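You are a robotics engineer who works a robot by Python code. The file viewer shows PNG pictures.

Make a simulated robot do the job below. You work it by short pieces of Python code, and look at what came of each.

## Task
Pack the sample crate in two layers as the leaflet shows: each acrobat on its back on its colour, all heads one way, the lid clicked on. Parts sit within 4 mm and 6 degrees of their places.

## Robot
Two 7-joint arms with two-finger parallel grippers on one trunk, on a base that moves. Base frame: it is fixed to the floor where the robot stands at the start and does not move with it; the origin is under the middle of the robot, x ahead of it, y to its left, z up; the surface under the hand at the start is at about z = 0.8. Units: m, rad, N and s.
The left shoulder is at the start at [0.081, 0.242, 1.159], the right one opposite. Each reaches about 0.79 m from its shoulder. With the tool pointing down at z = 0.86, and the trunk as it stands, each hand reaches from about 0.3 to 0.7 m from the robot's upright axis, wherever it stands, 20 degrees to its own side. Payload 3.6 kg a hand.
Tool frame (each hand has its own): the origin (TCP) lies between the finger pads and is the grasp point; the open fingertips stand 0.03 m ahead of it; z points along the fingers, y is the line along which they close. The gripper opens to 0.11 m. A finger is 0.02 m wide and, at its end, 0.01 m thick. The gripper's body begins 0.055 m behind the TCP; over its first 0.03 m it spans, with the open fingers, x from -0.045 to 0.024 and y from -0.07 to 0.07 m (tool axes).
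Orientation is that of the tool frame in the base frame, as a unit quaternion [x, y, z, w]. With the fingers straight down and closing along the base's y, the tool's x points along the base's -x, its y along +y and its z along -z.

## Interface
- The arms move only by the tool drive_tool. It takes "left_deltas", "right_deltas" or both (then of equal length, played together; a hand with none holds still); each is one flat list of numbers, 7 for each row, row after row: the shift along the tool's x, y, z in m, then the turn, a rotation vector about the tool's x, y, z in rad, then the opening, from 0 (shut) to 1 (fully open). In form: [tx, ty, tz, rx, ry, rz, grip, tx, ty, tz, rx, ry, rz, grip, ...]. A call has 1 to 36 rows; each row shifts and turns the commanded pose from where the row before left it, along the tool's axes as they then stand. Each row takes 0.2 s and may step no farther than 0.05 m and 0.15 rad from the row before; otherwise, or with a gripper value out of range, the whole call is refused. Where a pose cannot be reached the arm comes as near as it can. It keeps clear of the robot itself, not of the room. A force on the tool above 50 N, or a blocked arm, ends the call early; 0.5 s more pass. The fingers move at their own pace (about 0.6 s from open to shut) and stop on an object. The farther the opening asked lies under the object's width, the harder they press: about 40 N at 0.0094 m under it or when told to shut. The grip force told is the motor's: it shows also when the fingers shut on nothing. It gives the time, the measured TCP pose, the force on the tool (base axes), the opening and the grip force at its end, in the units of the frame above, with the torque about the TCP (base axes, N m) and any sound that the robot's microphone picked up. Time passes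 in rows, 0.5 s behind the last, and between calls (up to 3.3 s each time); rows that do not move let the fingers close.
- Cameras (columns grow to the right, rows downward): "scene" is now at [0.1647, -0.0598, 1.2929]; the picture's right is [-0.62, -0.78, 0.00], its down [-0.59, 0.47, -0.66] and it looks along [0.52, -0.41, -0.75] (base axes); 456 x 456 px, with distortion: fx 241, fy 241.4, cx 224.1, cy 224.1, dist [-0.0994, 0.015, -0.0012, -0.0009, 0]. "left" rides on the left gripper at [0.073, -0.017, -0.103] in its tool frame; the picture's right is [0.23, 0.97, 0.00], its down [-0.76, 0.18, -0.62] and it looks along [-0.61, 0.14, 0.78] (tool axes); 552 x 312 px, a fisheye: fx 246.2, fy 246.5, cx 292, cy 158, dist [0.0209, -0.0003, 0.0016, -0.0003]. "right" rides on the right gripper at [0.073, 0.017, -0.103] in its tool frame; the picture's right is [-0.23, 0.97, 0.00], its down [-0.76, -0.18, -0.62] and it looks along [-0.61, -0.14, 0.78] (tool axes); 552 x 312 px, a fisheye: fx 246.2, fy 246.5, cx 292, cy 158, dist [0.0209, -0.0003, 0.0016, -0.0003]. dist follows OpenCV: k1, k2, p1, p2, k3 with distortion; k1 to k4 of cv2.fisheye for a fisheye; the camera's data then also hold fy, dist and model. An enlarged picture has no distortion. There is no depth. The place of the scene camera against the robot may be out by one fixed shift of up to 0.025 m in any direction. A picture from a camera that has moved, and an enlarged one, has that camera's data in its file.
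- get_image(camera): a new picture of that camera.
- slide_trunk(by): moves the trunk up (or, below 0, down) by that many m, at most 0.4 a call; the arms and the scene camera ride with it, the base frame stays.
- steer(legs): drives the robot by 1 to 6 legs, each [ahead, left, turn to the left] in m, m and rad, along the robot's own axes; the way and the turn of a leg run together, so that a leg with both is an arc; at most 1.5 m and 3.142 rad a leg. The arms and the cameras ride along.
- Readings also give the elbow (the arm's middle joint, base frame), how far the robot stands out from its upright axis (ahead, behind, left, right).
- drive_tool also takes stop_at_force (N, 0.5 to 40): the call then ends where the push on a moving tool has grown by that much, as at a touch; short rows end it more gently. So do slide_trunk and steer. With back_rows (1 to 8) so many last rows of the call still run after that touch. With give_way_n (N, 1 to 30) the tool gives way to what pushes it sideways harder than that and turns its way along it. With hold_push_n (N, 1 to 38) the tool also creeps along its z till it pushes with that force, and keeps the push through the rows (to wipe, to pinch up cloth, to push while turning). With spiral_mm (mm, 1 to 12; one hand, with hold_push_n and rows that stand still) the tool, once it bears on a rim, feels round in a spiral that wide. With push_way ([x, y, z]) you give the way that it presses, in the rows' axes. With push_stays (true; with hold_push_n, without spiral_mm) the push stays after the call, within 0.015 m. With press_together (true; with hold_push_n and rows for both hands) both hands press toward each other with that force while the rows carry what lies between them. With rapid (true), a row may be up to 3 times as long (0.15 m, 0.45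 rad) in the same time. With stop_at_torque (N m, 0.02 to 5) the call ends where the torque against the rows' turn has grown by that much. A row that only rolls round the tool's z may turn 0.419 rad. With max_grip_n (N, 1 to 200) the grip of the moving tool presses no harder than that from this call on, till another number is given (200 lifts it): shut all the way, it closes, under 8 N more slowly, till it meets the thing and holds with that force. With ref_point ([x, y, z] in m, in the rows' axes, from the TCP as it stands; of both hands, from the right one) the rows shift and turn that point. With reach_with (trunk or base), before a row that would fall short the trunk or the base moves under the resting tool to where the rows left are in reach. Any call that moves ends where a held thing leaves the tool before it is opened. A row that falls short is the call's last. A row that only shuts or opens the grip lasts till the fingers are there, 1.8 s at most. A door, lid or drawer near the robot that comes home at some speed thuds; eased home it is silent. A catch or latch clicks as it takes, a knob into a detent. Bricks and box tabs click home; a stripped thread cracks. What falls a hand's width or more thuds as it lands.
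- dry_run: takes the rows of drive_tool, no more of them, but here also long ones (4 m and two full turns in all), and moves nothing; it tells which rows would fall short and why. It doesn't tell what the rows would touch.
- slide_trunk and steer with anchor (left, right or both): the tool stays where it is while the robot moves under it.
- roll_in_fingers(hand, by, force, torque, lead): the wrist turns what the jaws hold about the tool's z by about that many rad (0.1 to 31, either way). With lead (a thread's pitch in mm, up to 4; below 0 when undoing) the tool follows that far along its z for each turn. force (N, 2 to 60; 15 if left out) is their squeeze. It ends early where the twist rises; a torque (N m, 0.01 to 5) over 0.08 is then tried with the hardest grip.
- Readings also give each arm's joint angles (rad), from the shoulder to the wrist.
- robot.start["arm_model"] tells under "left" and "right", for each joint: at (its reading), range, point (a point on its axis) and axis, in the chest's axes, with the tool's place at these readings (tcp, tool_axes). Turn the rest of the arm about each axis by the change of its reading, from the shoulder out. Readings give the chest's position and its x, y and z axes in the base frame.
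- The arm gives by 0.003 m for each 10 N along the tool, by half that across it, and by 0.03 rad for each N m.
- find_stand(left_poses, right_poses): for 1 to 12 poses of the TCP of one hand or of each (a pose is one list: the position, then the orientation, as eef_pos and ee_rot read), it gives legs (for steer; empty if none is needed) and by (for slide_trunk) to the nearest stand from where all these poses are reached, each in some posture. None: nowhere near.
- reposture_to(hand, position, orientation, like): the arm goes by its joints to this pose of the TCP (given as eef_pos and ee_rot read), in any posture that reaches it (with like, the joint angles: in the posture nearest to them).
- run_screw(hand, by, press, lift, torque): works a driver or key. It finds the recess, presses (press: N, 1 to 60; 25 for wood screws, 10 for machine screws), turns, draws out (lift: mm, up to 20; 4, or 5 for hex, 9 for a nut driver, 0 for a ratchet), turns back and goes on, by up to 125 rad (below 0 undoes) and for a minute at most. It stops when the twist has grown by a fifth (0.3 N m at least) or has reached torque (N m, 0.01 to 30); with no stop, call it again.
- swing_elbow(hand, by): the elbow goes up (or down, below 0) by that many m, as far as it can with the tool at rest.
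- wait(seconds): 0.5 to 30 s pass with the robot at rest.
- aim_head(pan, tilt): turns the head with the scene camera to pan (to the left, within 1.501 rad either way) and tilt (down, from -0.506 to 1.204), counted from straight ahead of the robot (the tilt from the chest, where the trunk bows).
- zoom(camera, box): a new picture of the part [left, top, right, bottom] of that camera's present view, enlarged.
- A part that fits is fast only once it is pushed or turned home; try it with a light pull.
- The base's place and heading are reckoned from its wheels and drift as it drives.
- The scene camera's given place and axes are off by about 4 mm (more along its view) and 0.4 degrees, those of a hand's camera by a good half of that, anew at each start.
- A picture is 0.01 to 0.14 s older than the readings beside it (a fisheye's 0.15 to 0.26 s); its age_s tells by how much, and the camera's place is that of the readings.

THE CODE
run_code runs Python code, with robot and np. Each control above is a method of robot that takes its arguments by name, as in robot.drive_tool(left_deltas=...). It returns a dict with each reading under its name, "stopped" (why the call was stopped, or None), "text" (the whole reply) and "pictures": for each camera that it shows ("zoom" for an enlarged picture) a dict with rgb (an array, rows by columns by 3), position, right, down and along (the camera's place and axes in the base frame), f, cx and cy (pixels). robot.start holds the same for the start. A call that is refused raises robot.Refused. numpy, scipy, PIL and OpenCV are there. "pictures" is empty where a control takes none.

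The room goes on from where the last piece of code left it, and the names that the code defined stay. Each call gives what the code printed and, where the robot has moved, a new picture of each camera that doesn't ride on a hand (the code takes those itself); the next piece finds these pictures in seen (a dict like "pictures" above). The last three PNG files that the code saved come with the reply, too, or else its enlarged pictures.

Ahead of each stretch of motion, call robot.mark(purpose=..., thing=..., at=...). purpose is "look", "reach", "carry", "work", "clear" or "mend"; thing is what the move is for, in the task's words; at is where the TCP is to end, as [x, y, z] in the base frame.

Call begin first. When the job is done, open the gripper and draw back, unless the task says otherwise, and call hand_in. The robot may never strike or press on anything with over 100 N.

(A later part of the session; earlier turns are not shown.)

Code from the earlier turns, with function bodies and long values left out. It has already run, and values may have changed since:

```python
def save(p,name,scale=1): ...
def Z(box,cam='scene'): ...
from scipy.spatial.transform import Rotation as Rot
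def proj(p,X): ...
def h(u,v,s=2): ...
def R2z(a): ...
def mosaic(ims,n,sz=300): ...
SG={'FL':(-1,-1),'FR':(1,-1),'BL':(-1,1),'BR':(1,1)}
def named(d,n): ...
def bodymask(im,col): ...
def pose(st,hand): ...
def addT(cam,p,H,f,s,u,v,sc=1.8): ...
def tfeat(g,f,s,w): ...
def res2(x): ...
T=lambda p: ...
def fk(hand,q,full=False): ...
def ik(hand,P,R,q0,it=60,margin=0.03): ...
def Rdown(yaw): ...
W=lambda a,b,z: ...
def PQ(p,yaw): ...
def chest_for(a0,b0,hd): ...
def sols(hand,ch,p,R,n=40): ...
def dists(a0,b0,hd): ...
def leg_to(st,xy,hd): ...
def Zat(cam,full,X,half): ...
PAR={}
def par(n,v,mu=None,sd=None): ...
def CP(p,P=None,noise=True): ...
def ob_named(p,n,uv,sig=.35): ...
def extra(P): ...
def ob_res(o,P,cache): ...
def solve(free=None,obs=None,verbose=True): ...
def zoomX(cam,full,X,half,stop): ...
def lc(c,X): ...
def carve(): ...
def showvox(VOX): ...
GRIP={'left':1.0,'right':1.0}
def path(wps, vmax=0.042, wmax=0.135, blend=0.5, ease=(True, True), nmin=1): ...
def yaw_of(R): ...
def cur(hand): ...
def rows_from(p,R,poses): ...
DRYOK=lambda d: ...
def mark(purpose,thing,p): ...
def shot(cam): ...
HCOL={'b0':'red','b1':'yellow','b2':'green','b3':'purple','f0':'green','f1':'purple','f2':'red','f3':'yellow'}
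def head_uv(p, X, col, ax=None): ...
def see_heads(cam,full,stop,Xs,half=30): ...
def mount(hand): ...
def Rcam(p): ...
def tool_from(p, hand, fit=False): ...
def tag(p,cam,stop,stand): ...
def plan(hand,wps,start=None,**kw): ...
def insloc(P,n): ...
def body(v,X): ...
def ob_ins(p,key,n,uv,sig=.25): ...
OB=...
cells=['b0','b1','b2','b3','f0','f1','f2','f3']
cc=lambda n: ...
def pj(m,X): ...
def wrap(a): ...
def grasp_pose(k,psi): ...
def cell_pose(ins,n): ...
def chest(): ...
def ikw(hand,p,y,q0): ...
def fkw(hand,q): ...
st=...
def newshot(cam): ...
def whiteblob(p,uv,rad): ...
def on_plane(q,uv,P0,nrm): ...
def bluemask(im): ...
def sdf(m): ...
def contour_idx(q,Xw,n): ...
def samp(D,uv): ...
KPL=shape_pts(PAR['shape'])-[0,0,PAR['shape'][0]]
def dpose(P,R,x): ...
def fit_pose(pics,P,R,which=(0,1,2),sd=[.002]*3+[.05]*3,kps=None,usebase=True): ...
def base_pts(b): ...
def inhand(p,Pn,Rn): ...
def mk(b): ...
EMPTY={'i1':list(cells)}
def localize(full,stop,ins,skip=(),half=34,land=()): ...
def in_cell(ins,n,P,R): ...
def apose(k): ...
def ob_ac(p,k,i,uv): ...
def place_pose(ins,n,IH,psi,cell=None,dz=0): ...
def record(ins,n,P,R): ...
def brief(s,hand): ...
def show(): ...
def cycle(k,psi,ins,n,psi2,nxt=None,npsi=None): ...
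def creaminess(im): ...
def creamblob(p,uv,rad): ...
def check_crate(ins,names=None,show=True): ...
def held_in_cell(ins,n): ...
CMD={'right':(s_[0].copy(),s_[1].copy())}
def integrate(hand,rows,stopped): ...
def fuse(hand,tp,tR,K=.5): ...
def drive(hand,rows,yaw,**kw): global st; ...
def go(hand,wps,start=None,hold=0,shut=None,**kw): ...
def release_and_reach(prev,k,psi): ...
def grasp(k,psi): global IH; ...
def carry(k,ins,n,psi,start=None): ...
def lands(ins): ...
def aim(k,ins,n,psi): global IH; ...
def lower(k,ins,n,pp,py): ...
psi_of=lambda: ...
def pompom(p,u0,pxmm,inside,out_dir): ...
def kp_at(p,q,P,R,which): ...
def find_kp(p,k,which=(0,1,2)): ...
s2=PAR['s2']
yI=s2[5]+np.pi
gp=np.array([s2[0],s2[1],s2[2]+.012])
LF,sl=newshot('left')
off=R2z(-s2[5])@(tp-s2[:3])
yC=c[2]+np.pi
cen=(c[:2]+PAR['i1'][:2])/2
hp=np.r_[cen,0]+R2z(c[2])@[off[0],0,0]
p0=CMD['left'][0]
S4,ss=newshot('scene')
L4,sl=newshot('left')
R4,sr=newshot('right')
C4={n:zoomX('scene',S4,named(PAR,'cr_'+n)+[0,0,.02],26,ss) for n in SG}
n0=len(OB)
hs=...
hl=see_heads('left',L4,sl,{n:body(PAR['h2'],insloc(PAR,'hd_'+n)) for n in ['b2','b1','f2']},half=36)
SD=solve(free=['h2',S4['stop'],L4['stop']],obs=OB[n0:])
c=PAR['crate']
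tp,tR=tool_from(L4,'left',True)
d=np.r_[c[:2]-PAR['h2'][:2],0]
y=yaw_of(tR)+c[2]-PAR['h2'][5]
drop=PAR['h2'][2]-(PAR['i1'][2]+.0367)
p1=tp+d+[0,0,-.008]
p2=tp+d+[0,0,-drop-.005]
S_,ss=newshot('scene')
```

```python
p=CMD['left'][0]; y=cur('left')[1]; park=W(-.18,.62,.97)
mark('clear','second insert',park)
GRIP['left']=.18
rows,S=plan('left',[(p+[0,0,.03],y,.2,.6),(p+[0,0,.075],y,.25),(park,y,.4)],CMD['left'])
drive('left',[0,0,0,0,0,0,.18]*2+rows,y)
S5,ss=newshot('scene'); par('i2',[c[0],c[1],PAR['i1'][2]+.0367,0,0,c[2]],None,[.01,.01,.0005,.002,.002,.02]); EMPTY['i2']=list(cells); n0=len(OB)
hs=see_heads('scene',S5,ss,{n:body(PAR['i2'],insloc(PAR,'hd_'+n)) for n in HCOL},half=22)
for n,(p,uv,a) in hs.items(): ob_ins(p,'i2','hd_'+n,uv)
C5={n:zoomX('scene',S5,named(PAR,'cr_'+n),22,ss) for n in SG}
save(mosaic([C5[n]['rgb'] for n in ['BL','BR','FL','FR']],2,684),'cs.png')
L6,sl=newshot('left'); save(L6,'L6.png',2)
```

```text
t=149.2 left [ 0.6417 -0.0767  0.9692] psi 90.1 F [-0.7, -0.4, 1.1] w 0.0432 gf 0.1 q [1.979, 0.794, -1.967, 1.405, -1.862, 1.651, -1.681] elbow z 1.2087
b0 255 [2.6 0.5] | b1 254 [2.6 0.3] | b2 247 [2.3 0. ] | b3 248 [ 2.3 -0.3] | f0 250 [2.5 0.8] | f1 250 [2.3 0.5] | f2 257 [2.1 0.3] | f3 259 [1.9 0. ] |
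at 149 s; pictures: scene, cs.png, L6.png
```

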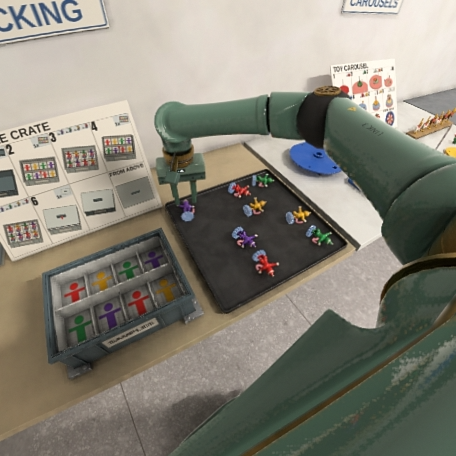

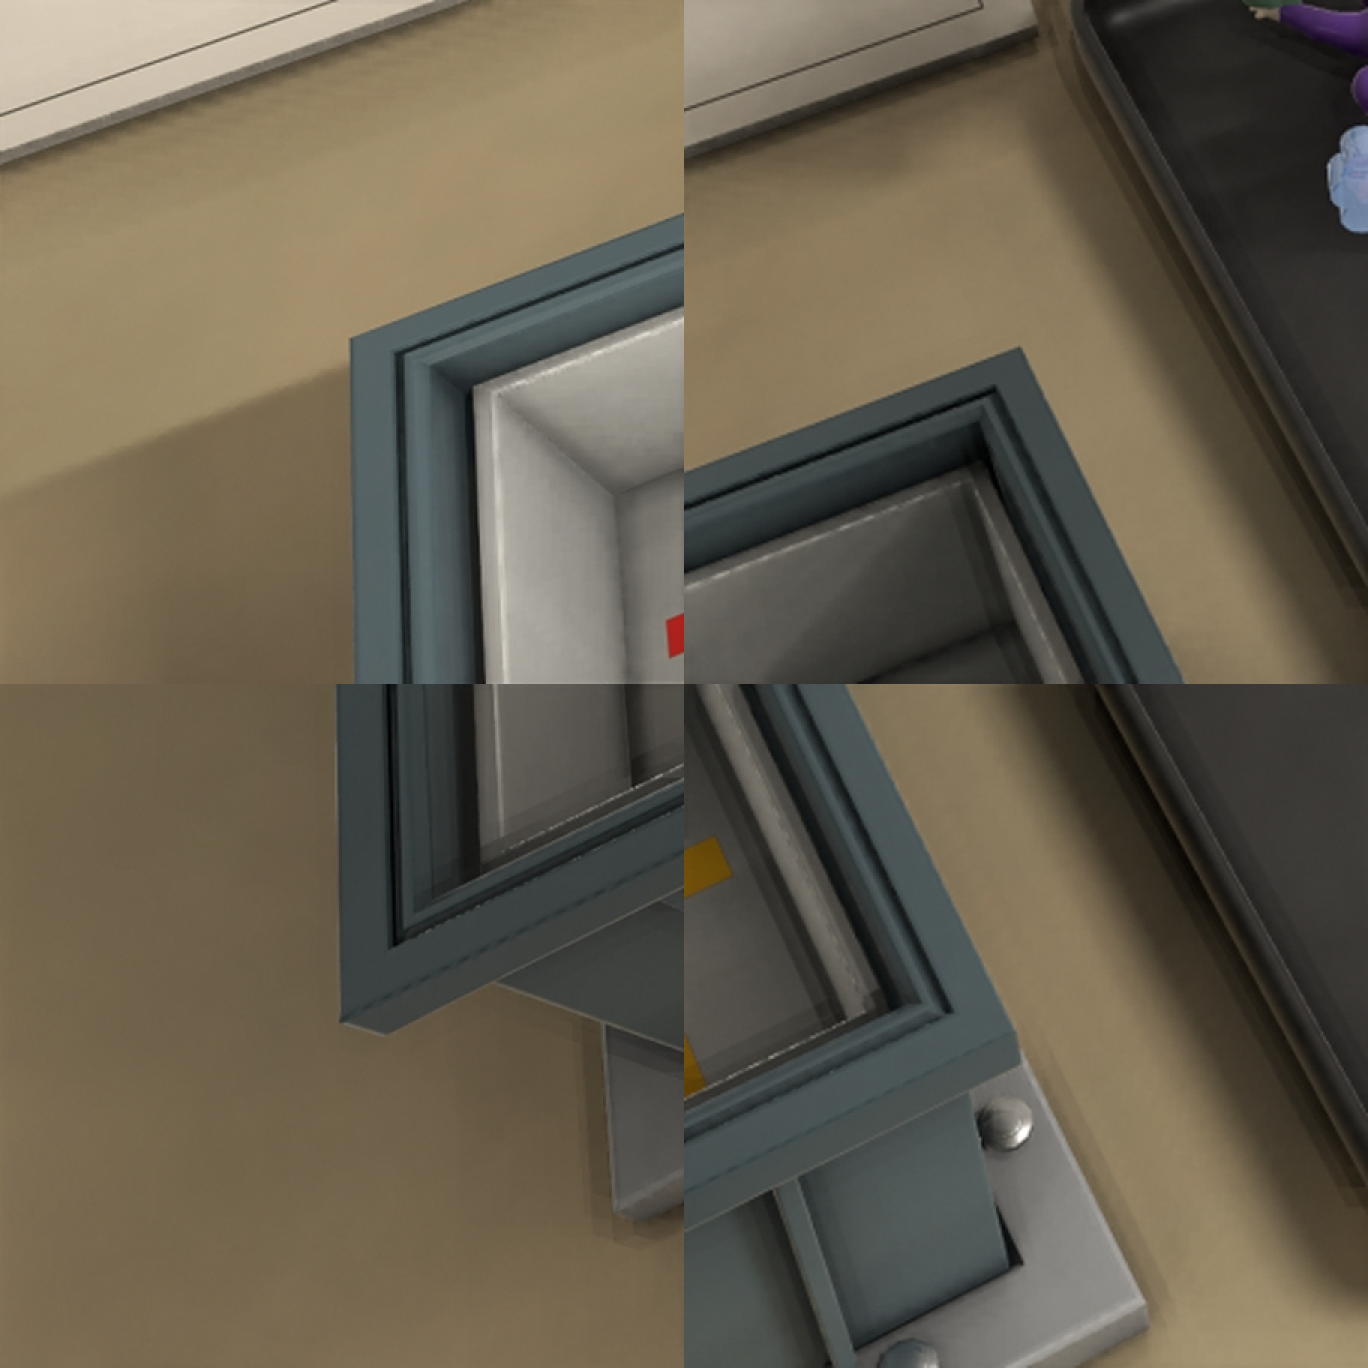

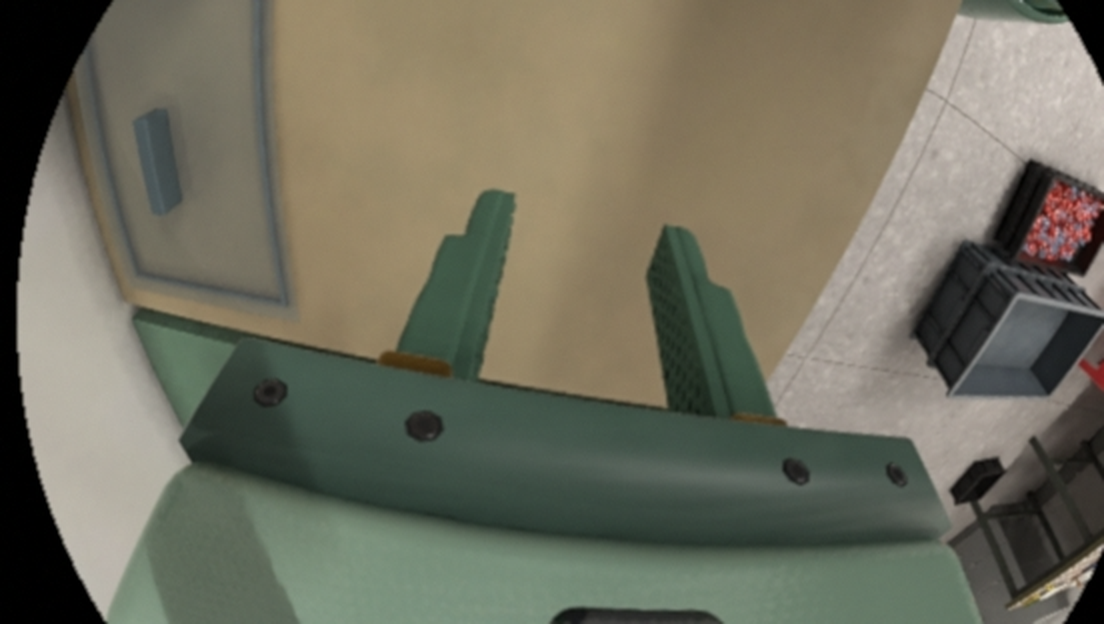

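```python
for t_,u,v in [('BL',350,339),('BR',1021-684,346),('FL',340,1020-684),('FR',1016-684,1030-684)]: ob_named(C5[t_],'cr_'+t_,h(u,v,1.5),.15)
for t_,u,v in [('BL',473,387),('BR',981-684,462)]: ob_ins(C5[t_],'i2','in_'+t_,h(u,v,1.5),.4)
solve(free=['i2',S5['stop']],obs=OB[n0:]); print(PAR['i2'],lc(c,PAR['i2'][:3]),np.degrees(PAR['i2'][5]-c[2]),PAR[S5['stop']])
cycle((3,0),-17,'i2','b3',0,(2,2),-88)
```

```text
rms 0.61 outliers []
[ 0.4504 -0.3722  0.8813  0.0004 -0.0001 -1.9773] [0.0002 0.001  0.8813] -0.06301239197939355 [ 0.0002  0.0004 -0.      0.0006 -0.0002  0.0007]
hover: kp [0, 2] marks 7 stop [ 0.6 -0.9 -1.5 -1.1 -0.5  0.2] fit [ 0.1  0.5  0.  -0.2 -0.   0.4] [0.93]
  arm off its aim by [-0.1 -1.6  1.9] [-0.05 -0.04 -0.05]
  shift [  0.3   0.6 -36.6]
t=152.1 right [ 0.5251 -0.6432  0.8501] psi -17.4 F [0.5, -0.1, 1.1] w 0.0198 gf 12.4 q [1.58, 0.618, -1.707, 1.232, 1.986, -1.566, 1.566] elbow z 1.1144
  arm off its aim by [0.4 1.  1.1] [ 0.08  0.13 -0.29]
held: fit [-0.1  0.5 -0.8  0.6 -0.2  0.5] [0.91] grip point [-0.6  0.1 31.3]
t=155.2 right [ 0.44   -0.4641  0.9313] psi -0.5 F [0.2, -0.1, 0.3] w 0.0196 gf 12.3 q [1.775, 0.527, -1.745, 1.852, 2.065, -1.684, 2.018] elbow z 1.1681
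b0 260 [1.9 3.6] | b1 258 [1.1 2.9] | b2 252 [0.4 2.4] | f0 258 [1. 4.] | f1 256 [0.4 3.3] | f2 256 [-0.1  2.8] | f3 255 [-0.3  2.6] | 
landmarks 7 dropped 0 rms 0.07 stop [-1.1 -2.7 -4.9 -0.9  0.6  2. ]
  arm off its aim by [ 0.4 -1.  -0.1] [-0.03 -0.22  0.14]
over cell: fit [-0.   0.1 -0.3 -0.1 -0.1  0. ] [0.92] shift [ -0.3   0.6 -39.7] -0.1
t=157.7 right [ 0.4385 -0.464   0.893 ] psi -0.5 F [0.6, 0.0, 2.3] w 0.0196 gf 11.5 q [1.691, 0.511, -1.77, 1.815, 1.967, -1.635, 1.99] elbow z 1.1452
   > stopped in row 6 (right hand): the force on the tool changed by as much as was asked; the commanded pose now l
b0 252 [0.1 1.3] | b1 252 [0.2 1.2] | b2 248 [0.2 1.1] | f0 247 [-0.   1.5] | f1 253 [0.1 1.4] | f2 256 [0.1 1.2] | f3 256 [-0.   0.9] | 
landmarks 7 dropped 0 rms 0.06 stop [-0.9 -0.2  0.5 -0.8  0.2  0.7]
  arm off its aim by [ 0.6 -0.9  0.4] [-0.08  0.24  0.15]
down: fit [-0.   0.   0.   0.   0.   0.1] in cell (array([0.6, 0.9, 0.7]), array([ 0.1, -0.4,  0.2]))
t=158.3 right [ 0.4386 -0.4641  0.8935] psi -0.5 F [0.7, -0.3, 0.1] w 0.0253 gf 0.0 q [1.691, 0.511, -1.77, 1.815, 1.969, -1.635, 1.99] elbow z 1.1452
t=162.1 right [ 0.3888 -0.7685  0.8849] psi -88.6 F [0.5, -0.1, -0.8] w 0.0331 gf 0.0 q [1.799, 1.166, -1.932, 1.662, 2.004, -1.499, 2.648] elbow z 1.1581
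b0 253 [0.7 1.3] | b1 252 [0.8 1.2] | b2 245 [0.9 1.1] | f0 249 [0.6 1.4] | f1 249 [0.7 1.4] | f2 255 [0.6 1.2] | f3 257 [0.4 1.1] | 
landmarks 7 dropped 0 rms 0.08 stop [ 0.6  1.5 -0.4  0.2 -0.1  0.6]
b3 [0, 1] [0.4] (array([0.8, 0. , 0.1]), array([ 0.3, -0.3,  0. ]))
at 162 s; pictures: scene, chk.png, cyc.png
```

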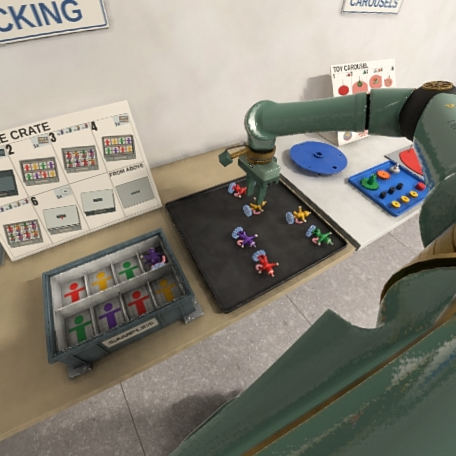

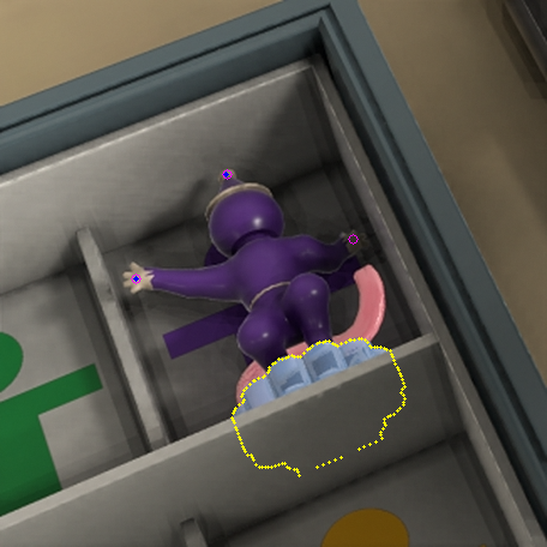

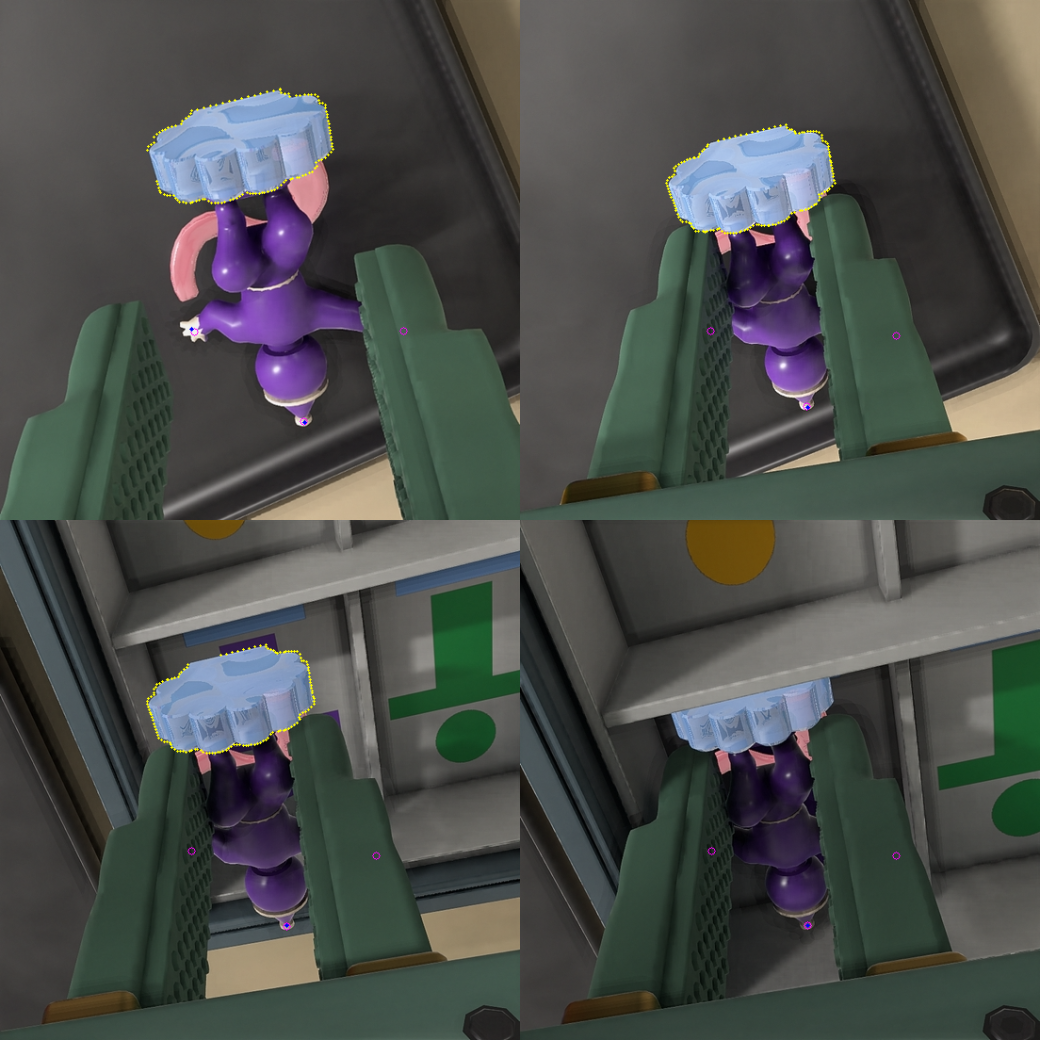

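```python
cycle((2,2),-88,'i2','f3',0,(1,3),-102)
```

```text
hover: kp [2] marks 3 stop [-0.5 -0.8  1.  -0.3  0.2  0.5] fit [-0.7 -2.2 -0.4  0.7 -0.1  0.2] [0.68]
  arm off its aim by [ 0.1  0.2 -1.2] [ 0.1  -0.19 -0.15]
  shift [  1.3   1.7 -35.2]
t=165.1 right [ 0.3895 -0.7666  0.8507] psi -88.5 F [-0.4, 0.4, 1.0] w 0.0195 gf 11.8 q [1.716, 1.134, -1.934, 1.628, 1.932, -1.401, 2.621] elbow z 1.1487
  arm off its aim by [-1.3  0.7 -0.5] [-0.03 -0.13 -0.23]
held: fit [ 0.2  2.3 -0.2 -0.4 -0.4  1. ] [0.88] grip point [-2.3 -0.2 30.7]
t=169.0 right [ 0.3641 -0.4293  0.9316] psi -1.1 F [-0.6, 0.6, -1.3] w 0.0195 gf 12.4 q [1.787, 0.524, -1.78, 2.135, 2.007, -1.665, 2.306] elbow z 1.1766
b0 247 [-1.3  0.4] | b1 247 [-1.3  0.9] | b2 243 [-1.3  1.4] | f0 246 [-0.6  0.3] | f1 246 [-0.6  0.8] | f2 250 [-0.5  1.3] | 
landmarks 6 dropped 0 rms 0.07 stop [-1.4  0.6 -1.1 -1.2  1.  -0.9]
  arm off its aim by [-0.3  0.2  1.3] [ 0.02 -0.36  0.08]
over cell: fit [-0.2 -0.  -0.2  0.2 -0.6  0.4] [0.93] shift [  0.1  -0.2 -40.5] -0.4
t=171.5 right [ 0.3652 -0.431   0.8916] psi -1.6 F [0.2, -0.4, 2.2] w 0.0195 gf 12.1 q [1.695, 0.515, -1.82, 2.098, 1.887, -1.623, 2.292] elbow z 1.1468
   > stopped in row 6 (right hand): the force on the tool changed by as much as was asked; the commanded pose now l
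b0 252 [-0.5  2. ] | f0 250 [-0.4  2.2] | f1 251 [-0.6  2.1] | f2 254 [-0.6  2.1] | 
landmarks 4 dropped 0 rms 0.06 stop [-1.4 -0.9 -0.5 -1.1  1.2  0.9]
  arm off its aim by [-0.1 -1.3  0.4] [-0.06  0.06 -0.13]
down: fit [0. 0. 0. 0. 0. 0.] in cell (array([1.3, 0.4, 0.2]), array([ 0.4, -1.3, -0.1]))
t=172.1 right [ 0.3639 -0.4311  0.8905] psi -1.6 F [0.9, -1.0, -0.1] w 0.0257 gf 0.1 q [1.695, 0.517, -1.82, 2.1, 1.887, -1.621, 2.292] elbow z 1.1492
t=176.4 right [ 0.2749 -0.8161  0.8854] psi -102.5 F [-0.1, 0.0, 0.8] w 0.0339 gf 0.1 q [1.881, 1.562, -1.965, 1.899, 1.958, -1.583, 2.779] elbow z 1.1499
b0 252 [0.7 1.3] | b1 252 [0.8 1.2] | b2 244 [0.8 1.1] | f0 248 [0.7 1.4] | f1 249 [0.6 1.3] | f2 255 [0.6 1.2] | 
landmarks 6 dropped 0 rms 0.06 stop [ 0.6  1.5 -0.5  0.3 -0.1  0.4]
f3 [0, 1, 2] [0] (array([ 1.9,  0.2, -0. ]), array([-0.1, -0.6, -0.7]))
at 176 s; pictures: scene, chk.png, cyc.png
```

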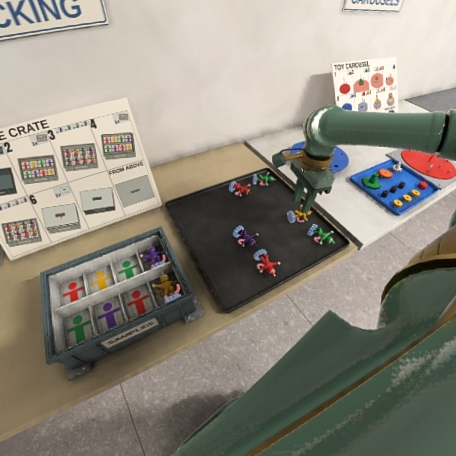

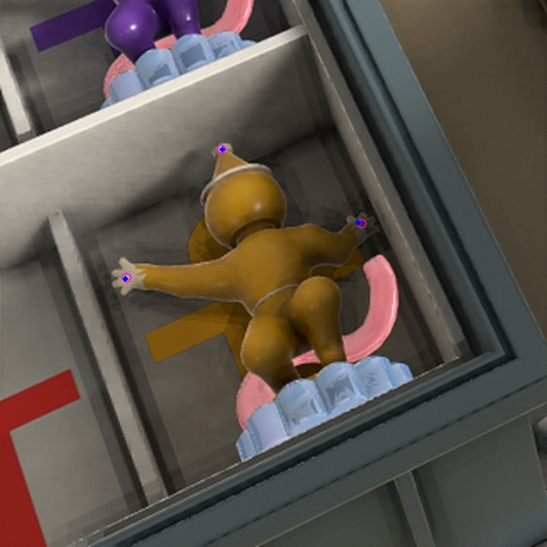

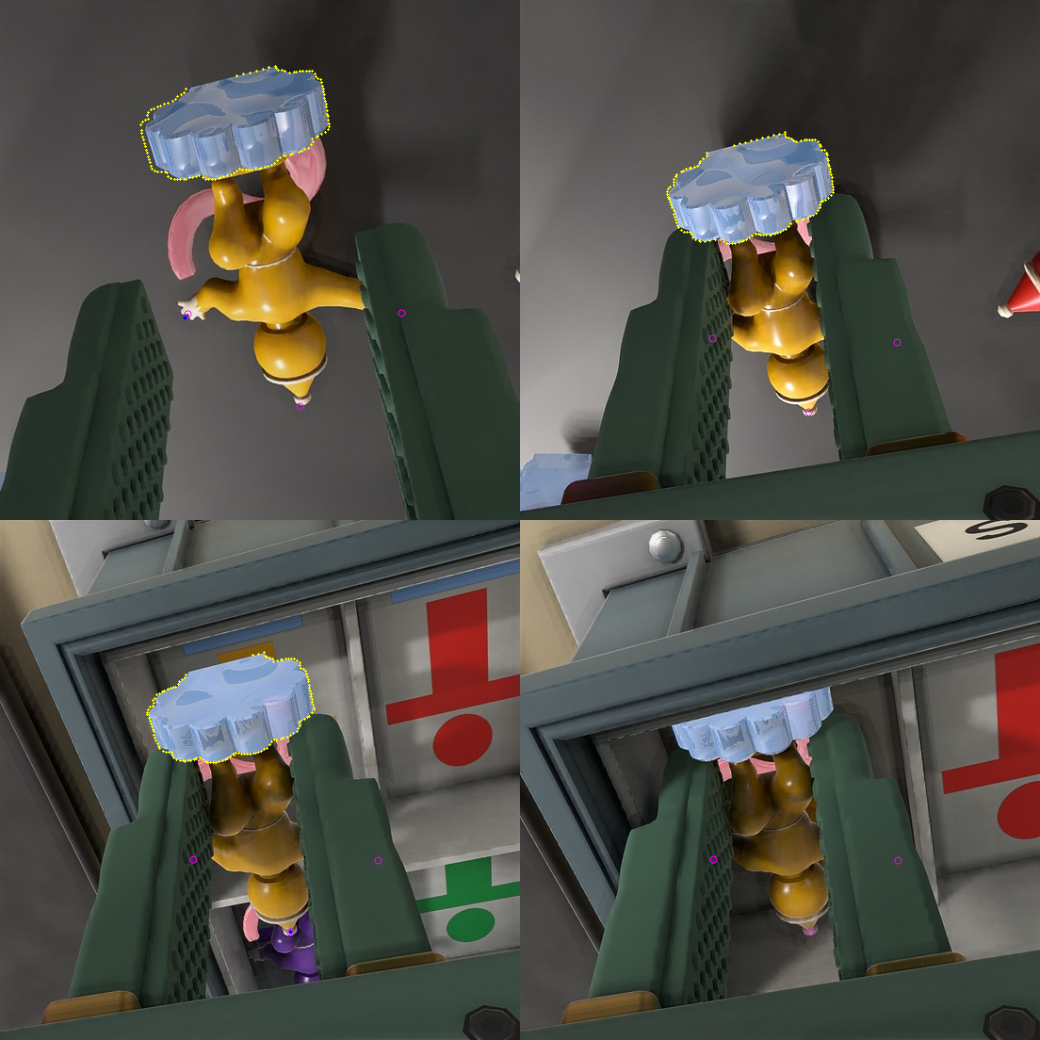

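```python
def glare(p,u0,pxmm):
    r=int(6*pxmm); u,v=np.round(u0).astype(int); w=p['rgb'][max(v-r,0):v+r,max(u-r,0):u+r].astype(float); g=w.max(2)-w.min(2)<14
    return g.sum()>20 and np.median(w.min(2)[g])>66
def kp_at(p,q,P,R,which):
    out={}; inside=np.abs(lc(PAR['crate'],P)[0])<.14
    for i in which:
        X=P+R@KPL[i]; pxmm=p['f']/((X-q['position'])@q['along'])/1000; u0=proj(q,X); n=p['rgb'].shape[0]
        if not(3*pxmm<u0.min() and u0.max()<n-3*pxmm): continue
        cream=inside or glare(p,u0,pxmm)
        if i==0:
            uv=pompom(p,u0,pxmm,cream,None)
            if uv is None and not inside: uv=pompom(p,u0,pxmm,not cream,None)
            if uv is not None: out[0]=uv
            continue
        uv,a=(creamblob if cream else whiteblob)(p,u0,3.8*pxmm)
        if uv is not None and 12<a/pxmm**2<30 and np.linalg.norm(uv-u0)<2.8*pxmm: out[i]=uv
    return out
_aim=aim
def aim(k,ins,n,psi):
    pp,py=_aim(k,ins,n,psi); return pp+[-.0002,.0006,0],py
F,s=newshot('right'); P,R=apose((1,3)); pk=zoomX('right',F,P+R@[0,-.035,-.003],65,s); r=fit_pose([pk],P,R,sd=[.0015,.0015,.0005,.008,.008,.04]); print(r[2].round(1),r[3],find_kp(pk,(1,3))); save(r[4][0],'fit.png',1.6)
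```

```text
[ 0.8 -2.  -0.7  0.5  0.   0.7] [0.79] {0: array([310.1062, 434.7876])}
at 176 s; pictures: fit.png
```

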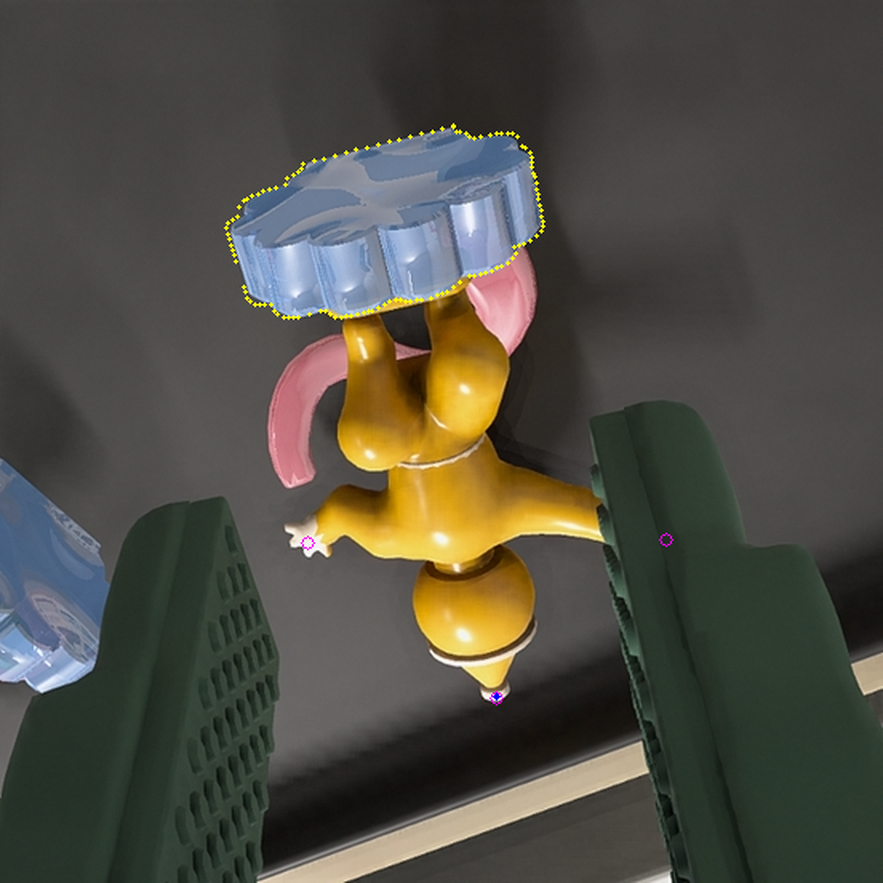

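```python
cycle((1,3),-102,'i2','b1',0,(3,3),-122)
```

```text
hover: kp [0] marks 4 stop [-0.7  1.6  0.5  0.4  1.7 -0.7] fit [ 0.5 -0.5 -0.1  0.4  0.   0.7] [0.86]
  arm off its aim by [-1.5 -0.5  2.5] [-0.    0.09  0.1 ]
  shift [  0.7   0.9 -37.1]
t=179.1 right [ 0.2776 -0.8152  0.8492] psi -102.1 F [0.8, 0.1, -0.6] w 0.0195 gf 12.0 q [1.782, 1.503, -2.009, 1.847, 1.866, -1.41, 2.721] elbow z 1.1486
  arm off its aim by [ 0.9  0.8 -1.6] [ 0.14  0.28 -0.07]
held: fit [-0.1  0.5  1.4 -0.1  1.1  0.3] [0.93] grip point [-0.5  0.3 29.1]
t=183.3 right [ 0.4844 -0.3562  0.9268] psi -0.5 F [0.2, -0.5, 0.1] w 0.0195 gf 11.5 q [1.747, 0.154, -1.705, 1.513, 2.11, -1.724, 2.066] elbow z 1.1551
b0 241 [-1.2  0.4] | b2 221 [-0.9  2.5] | f0 241 [ 0.2 -0.2] | f1 242 [0.7 0.8] | f2 243 [1.1 1.8] | 
landmarks 4 dropped 0 rms 0.07 stop [-0.8 -0.7 -0.  -0.8  1.4 -3. ]
  arm off its aim by [ 0.  -0.1  2.1] [ 0.08 -0.11  0.01]
over cell: fit [-0.   0.  -0.4  0.3 -0.6  0. ] [0.91] shift [ -0.1   0.1 -40.8] -0.0
t=185.8 right [ 0.4862 -0.355   0.8885] psi -0.5 F [-0.4, 0.4, -0.7] w 0.0193 gf 12.0 q [1.672, 0.143, -1.731, 1.482, 2.023, -1.674, 2.035] elbow z 1.1319
   > stopped in row 6 (right hand): the force on the tool changed by as much as was asked; the commanded pose now l
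b0 253 [0.8 1.8] | b2 185 [-1.2  0.3] | f0 254 [0.5 2.1] | f1 253 [0.3 1.8] | f2 255 [0.1 1.6] | 
landmarks 4 dropped 0 rms 0.05 stop [-0.7 -0.4 -0.9 -1.5  0.3  1.1]
  arm off its aim by [ 0.5 -1.2  1.8] [-0.08  0.19  0.01]
down: fit [-0.  -0.  -0.  -0.1  0.   0.2] in cell (array([ 0.5,  0.4, -0.2]), array([0.4, 0.4, 0.2]))
t=186.2 right [ 0.4862 -0.3553  0.8882] psi -0.4 F [0.3, 0.1, 0.0] w 0.0254 gf 0.2 q [1.672, 0.143, -1.731, 1.482, 2.023, -1.674, 2.035] elbow z 1.1319
t=191.2 right [ 0.4429 -0.8869  0.8883] psi -122.6 F [0.4, 0.7, -0.7] w 0.0336 gf 0.1 q [1.749, 0.946, -1.913, 0.946, 2.232, -1.545, 2.735] elbow z 1.1521
b0 253 [0.7 1.3] | b2 245 [0.8 1.1] | f0 249 [0.7 1.4] | f1 249 [0.6 1.3] | f2 255 [0.6 1.2] | 
landmarks 5 dropped 0 rms 0.08 stop [ 0.6  1.5 -0.2  0.3 -0.1  0.4]
b1 [0, 1] [0.4] (array([-0.4, -0.7,  0.1]), array([ 0.2, -0.1,  0.1]))
at 191 s; pictures: scene, chk.png, cyc.png
```

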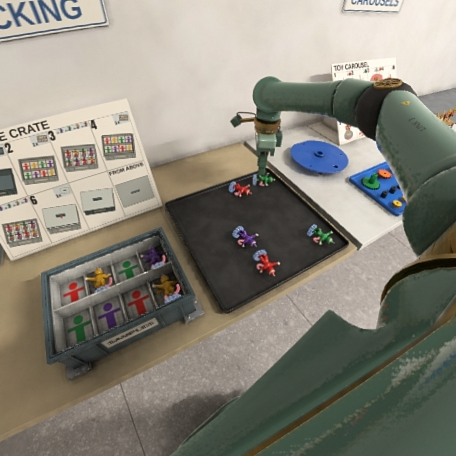

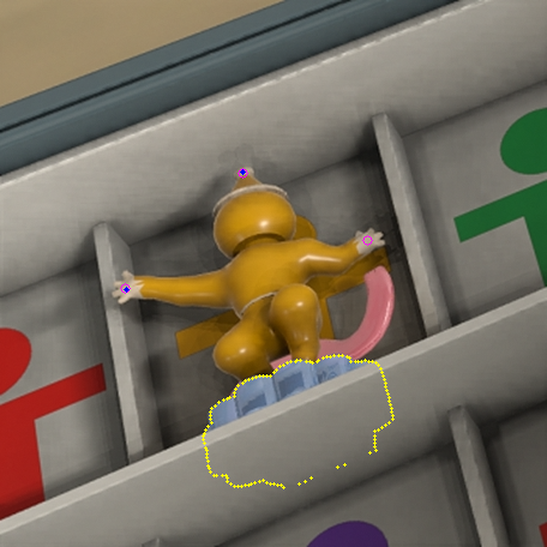

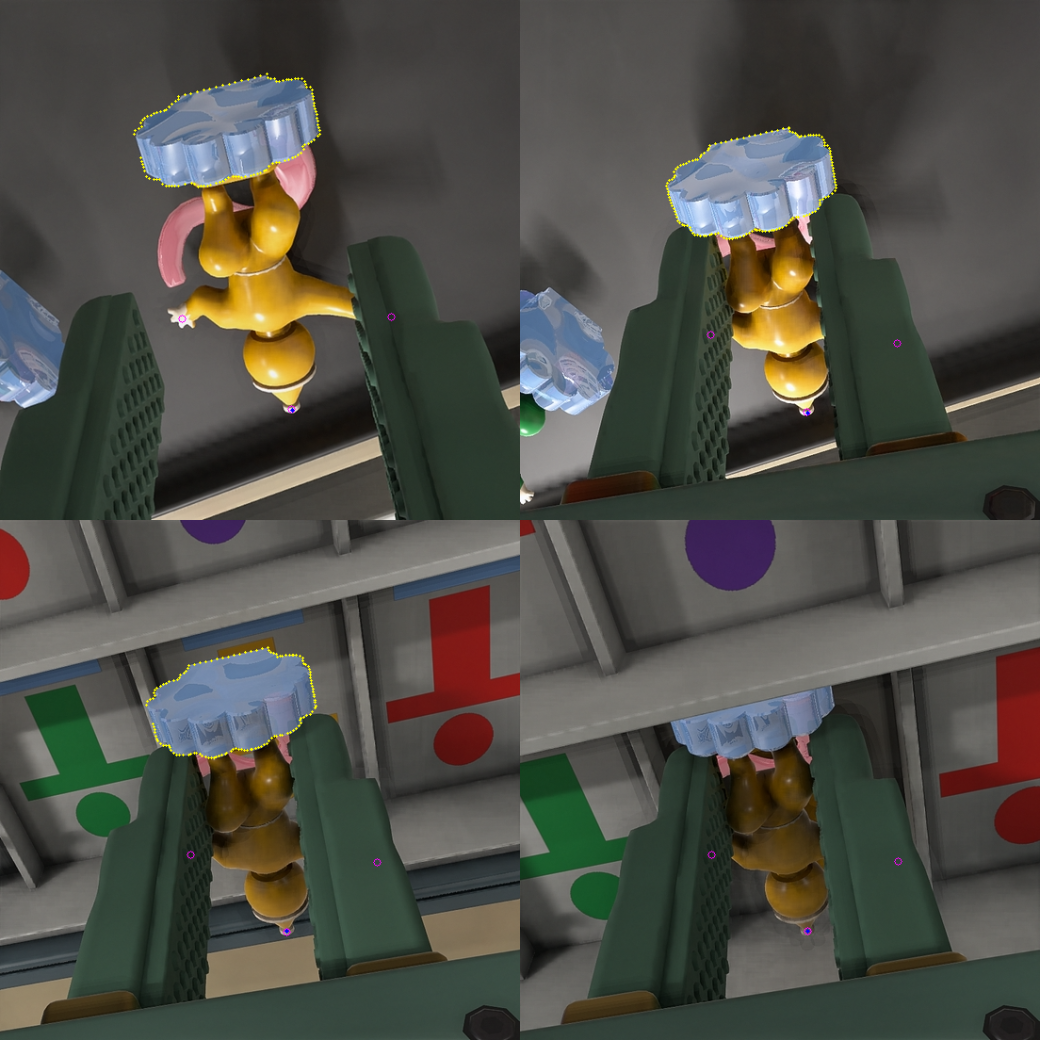

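```python
cycle((3,3),-122,'i2','f0',0,(3,2),29)
```

```text
hover: kp [0] marks 4 stop [-5.3 -1.1 -1.3  0.2  0.9  0.2] fit [ 0.9 -0.4  0.   0.3 -0.   1.3] [0.89]
  arm off its aim by [1.  2.3 2.4] [ 0.1   0.23 -0.03]
  shift [ -0.8  -0.4 -36.9]
t=194.3 right [ 0.4417 -0.8874  0.8515] psi -121.0 F [0.0, 1.3, 1.6] w 0.0196 gf 11.9 q [1.658, 0.92, -1.894, 0.895, 2.204, -1.466, 2.655] elbow z 1.1307
  arm off its aim by [ 0.9 -0.2  1.4] [ 0.08 -0.04  0.18]
held: fit [-0.1 -0.7 -1.5 -0.1 -0.9 -0.5] [0.89] grip point [ 0.7 -0.1 32. ]
t=199.2 right [ 0.4375 -0.2702  0.9305] psi 0.4 F [-0.2, -0.7, -0.4] w 0.0196 gf 12.0 q [1.772, -0.033, -1.721, 1.562, 2.119, -1.707, 2.279] elbow z 1.1625
b0 119 [-2.1 -2. ] | b2 245 [-0.2  2. ] | f1 248 [0.1 1.7] | f2 251 [0.1 2. ] | 
landmarks 7 dropped 0 rms 0.41 stop [-0.8 -0.8 -1.4 -1.   0.5  0. ]
  arm off its aim by [ 0.2 -1.6 -0.2] [-0.29 -0.11 -0.03]
over cell: fit [ 0.1  0.1 -0.6  0.1 -0.2  0.1] [0.92] shift [ -0.2   1.  -39.4] -0.1
t=201.7 right [ 0.436  -0.2687  0.8928] psi 0.4 F [0.4, 0.7, 0.7] w 0.0196 gf 12.2 q [1.691, -0.047, -1.759, 1.534, 2.019, -1.651, 2.255] elbow z 1.1378
   > stopped in row 6 (right hand): the force on the tool changed by as much as was asked; the commanded pose now l
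f1 213 [-0.1  1.8] | f2 253 [0.8 2.6] | 
landmarks 3 dropped 1 rms 1.79 stop [-0.7 -1.4 -0.3 -1.7  0.5 -0.2]
  arm off its aim by [-0.4  0.2  1.7] [ 0.06 -0.22  0.05]
down: fit [-0.  -0.  -0.  -0.1  0.   0.1] in cell (array([-0.7, -0.8,  0.9]), array([ 0.3, -1. ,  0.2]))
t=202.4 right [ 0.4362 -0.2692  0.8928] psi 0.4 F [-0.2, 0.8, 0.6] w 0.0254 gf 0.1 q [1.691, -0.045, -1.759, 1.536, 2.021, -1.651, 2.253] elbow z 1.1378
t=206.7 right [ 0.4718 -0.8079  0.8848] psi 28.4 F [-0.3, 0.1, 0.3] w 0.0339 gf 0.1 q [1.504, 0.918, -1.443, 1.164, 2.005, -1.754, 0.461] elbow z 1.1133
b0 253 [0.6 1.3] | b2 245 [0.8 1.1] | f1 249 [0.6 1.3] | f2 255 [0.6 1.2] | 
landmarks 4 dropped 0 rms 0.08 stop [ 0.6  1.6 -0.2  0.3 -0.1  0.3]
f0 [1, 2] [0] (array([-0. , -1.2,  0.1]), array([0. , 0.2, 0.8]))
at 207 s; pictures: scene, chk.png, cyc.png
```

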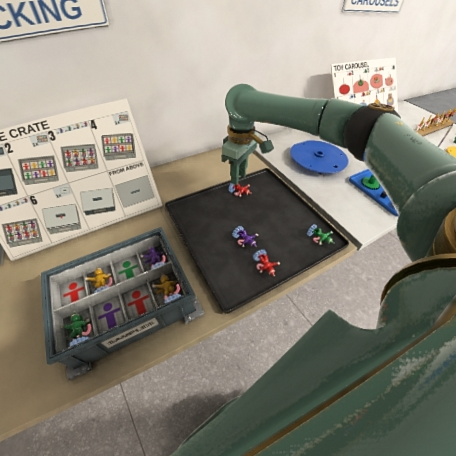

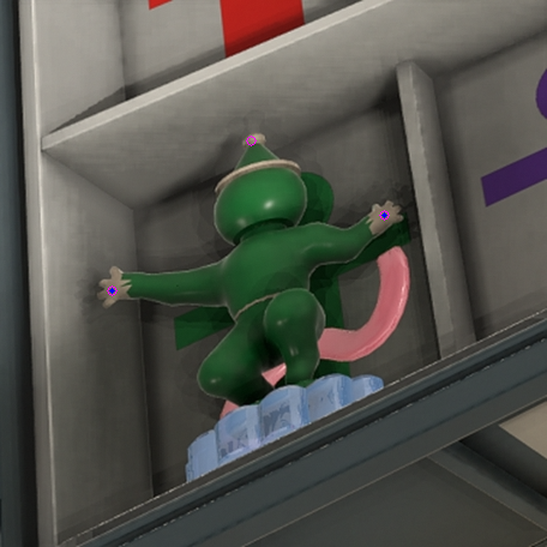

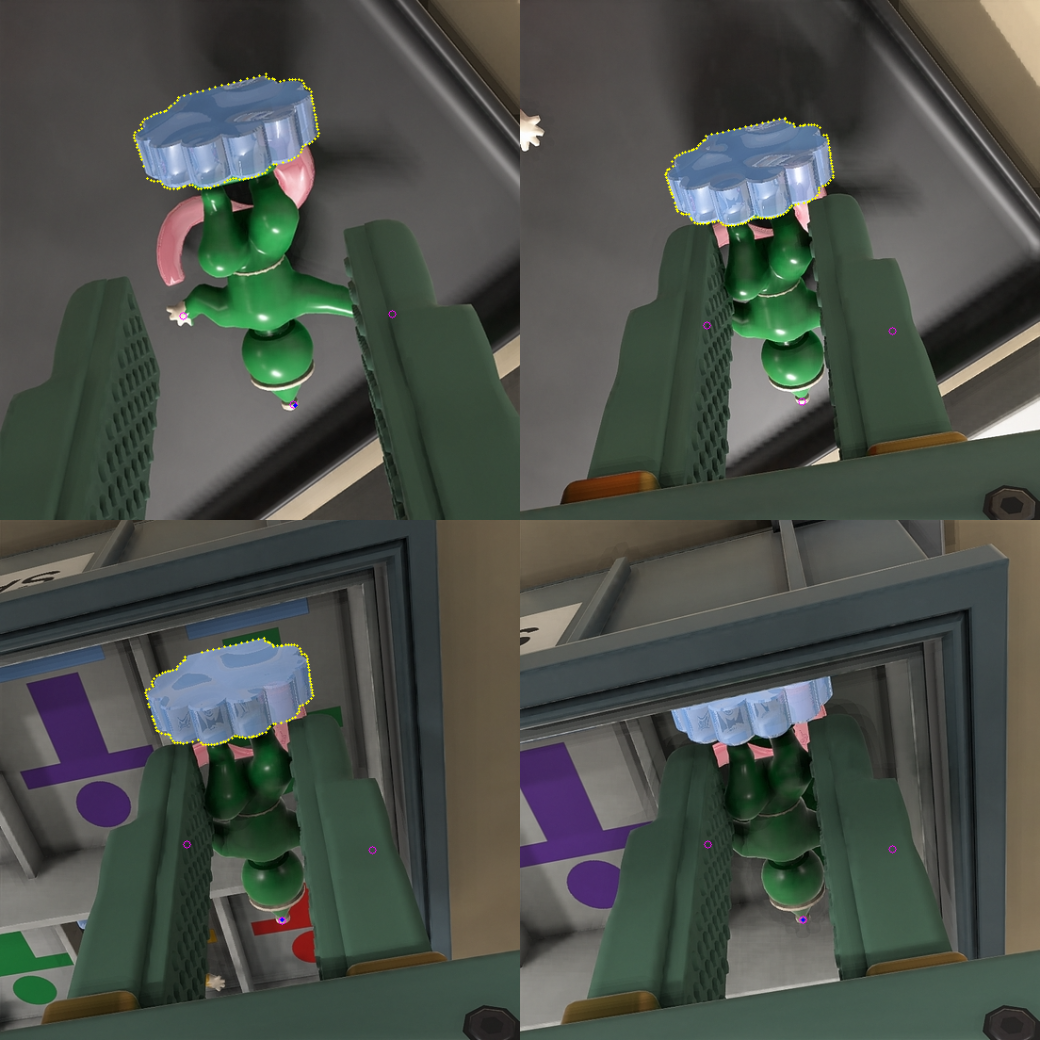

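```python
F,s=newshot('right'); P,R=apose((3,2)); pk=zoomX('right',F,P+R@[0,-.035,-.003],65,s); r=fit_pose([pk],P,R,sd=[.0015,.0015,.0005,.008,.008,.04]); print(r[2].round(1),r[3],find_kp(pk,(3,2))); save(r[4][0],'fit.png',1.6)
```

```text
[ 1.7 -0.5 -1.   0.1  0.   0.5] [0.8] {0: array([227.9029, 114.3588]), 1: array([124.0013, 279.9359]), 2: array([365.9176, 223.3786])}
at 207 s; pictures: fit.png
```

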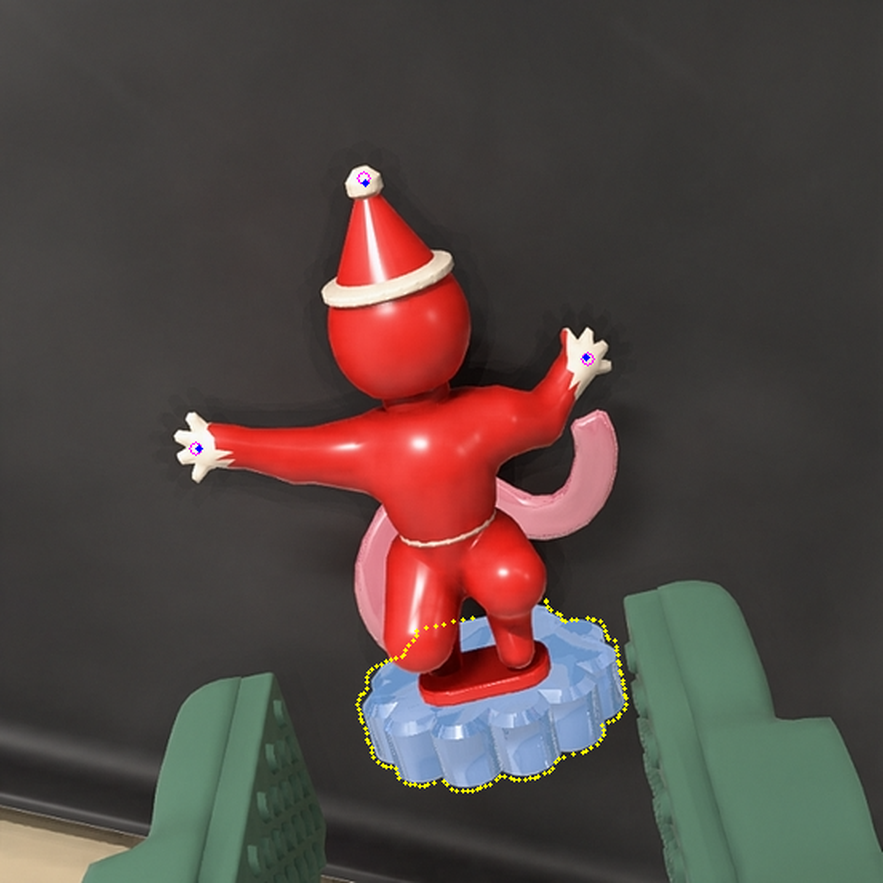

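```python
HBOX_A=[215,45,385,215]; HBOX_B=[200,15,390,205]; HBOX=HBOX_B
try:
    k=(3,2); grasp(k,29); carry(k,'i2','f2',180); A_=aim(k,'i2','f2',180)
finally: show()
```

```text
hover: kp [0, 1, 2] marks 3 stop [ 0.1 -0.9 -0.3 -1.3 -0.1 -0.2] fit [ 0.3  0.  -1.   0.1  0.1  0.5] [0.8]
  arm off its aim by [-0.4  0.4 -0.6] [ 0.09  0.1  -0.18]
  shift [  0.2   0.1 -36.2]
t=209.5 right [ 0.4702 -0.8082  0.8484] psi 29.0 F [0.1, -0.8, 1.1] w 0.0194 gf 11.6 q [1.431, 0.892, -1.433, 1.117, 1.944, -1.665, 0.393] elbow z 1.097
  arm off its aim by [-0.6 -0.8  0.3] [ 0.08 -0.06  0.03]
held: fit [-0.3 -1.7 -0.4 -1.5  0.1  0.1] [0.31] grip point [-1.9 -0.3 30.9]
t=215.0 right [ 0.3909 -0.3778  0.9297] psi 179.7 F [0.7, 0.4, -0.6] w 0.0195 gf 11.8 q [1.429, 0.332, -1.374, 1.97, 2.114, -2.206, -0.595] elbow z 1.0724
f1 235 [ 1.6 -1.7] | 
landmarks 2 dropped 0 rms 0.38 stop [-0.8 -1.2 -1.1 -0.9  2.4 -0.2]
  arm off its aim by [-0.5  3.8  1. ] [ 0.13  0.13 -0.12]
over cell: fit [-0.   0.1 -0.1 -0.2 -0.4  0.6] [0.32] shift [  0.2  -2.1 -40.5] -0.6
at 215 s; pictures: scene, cyc.png
```

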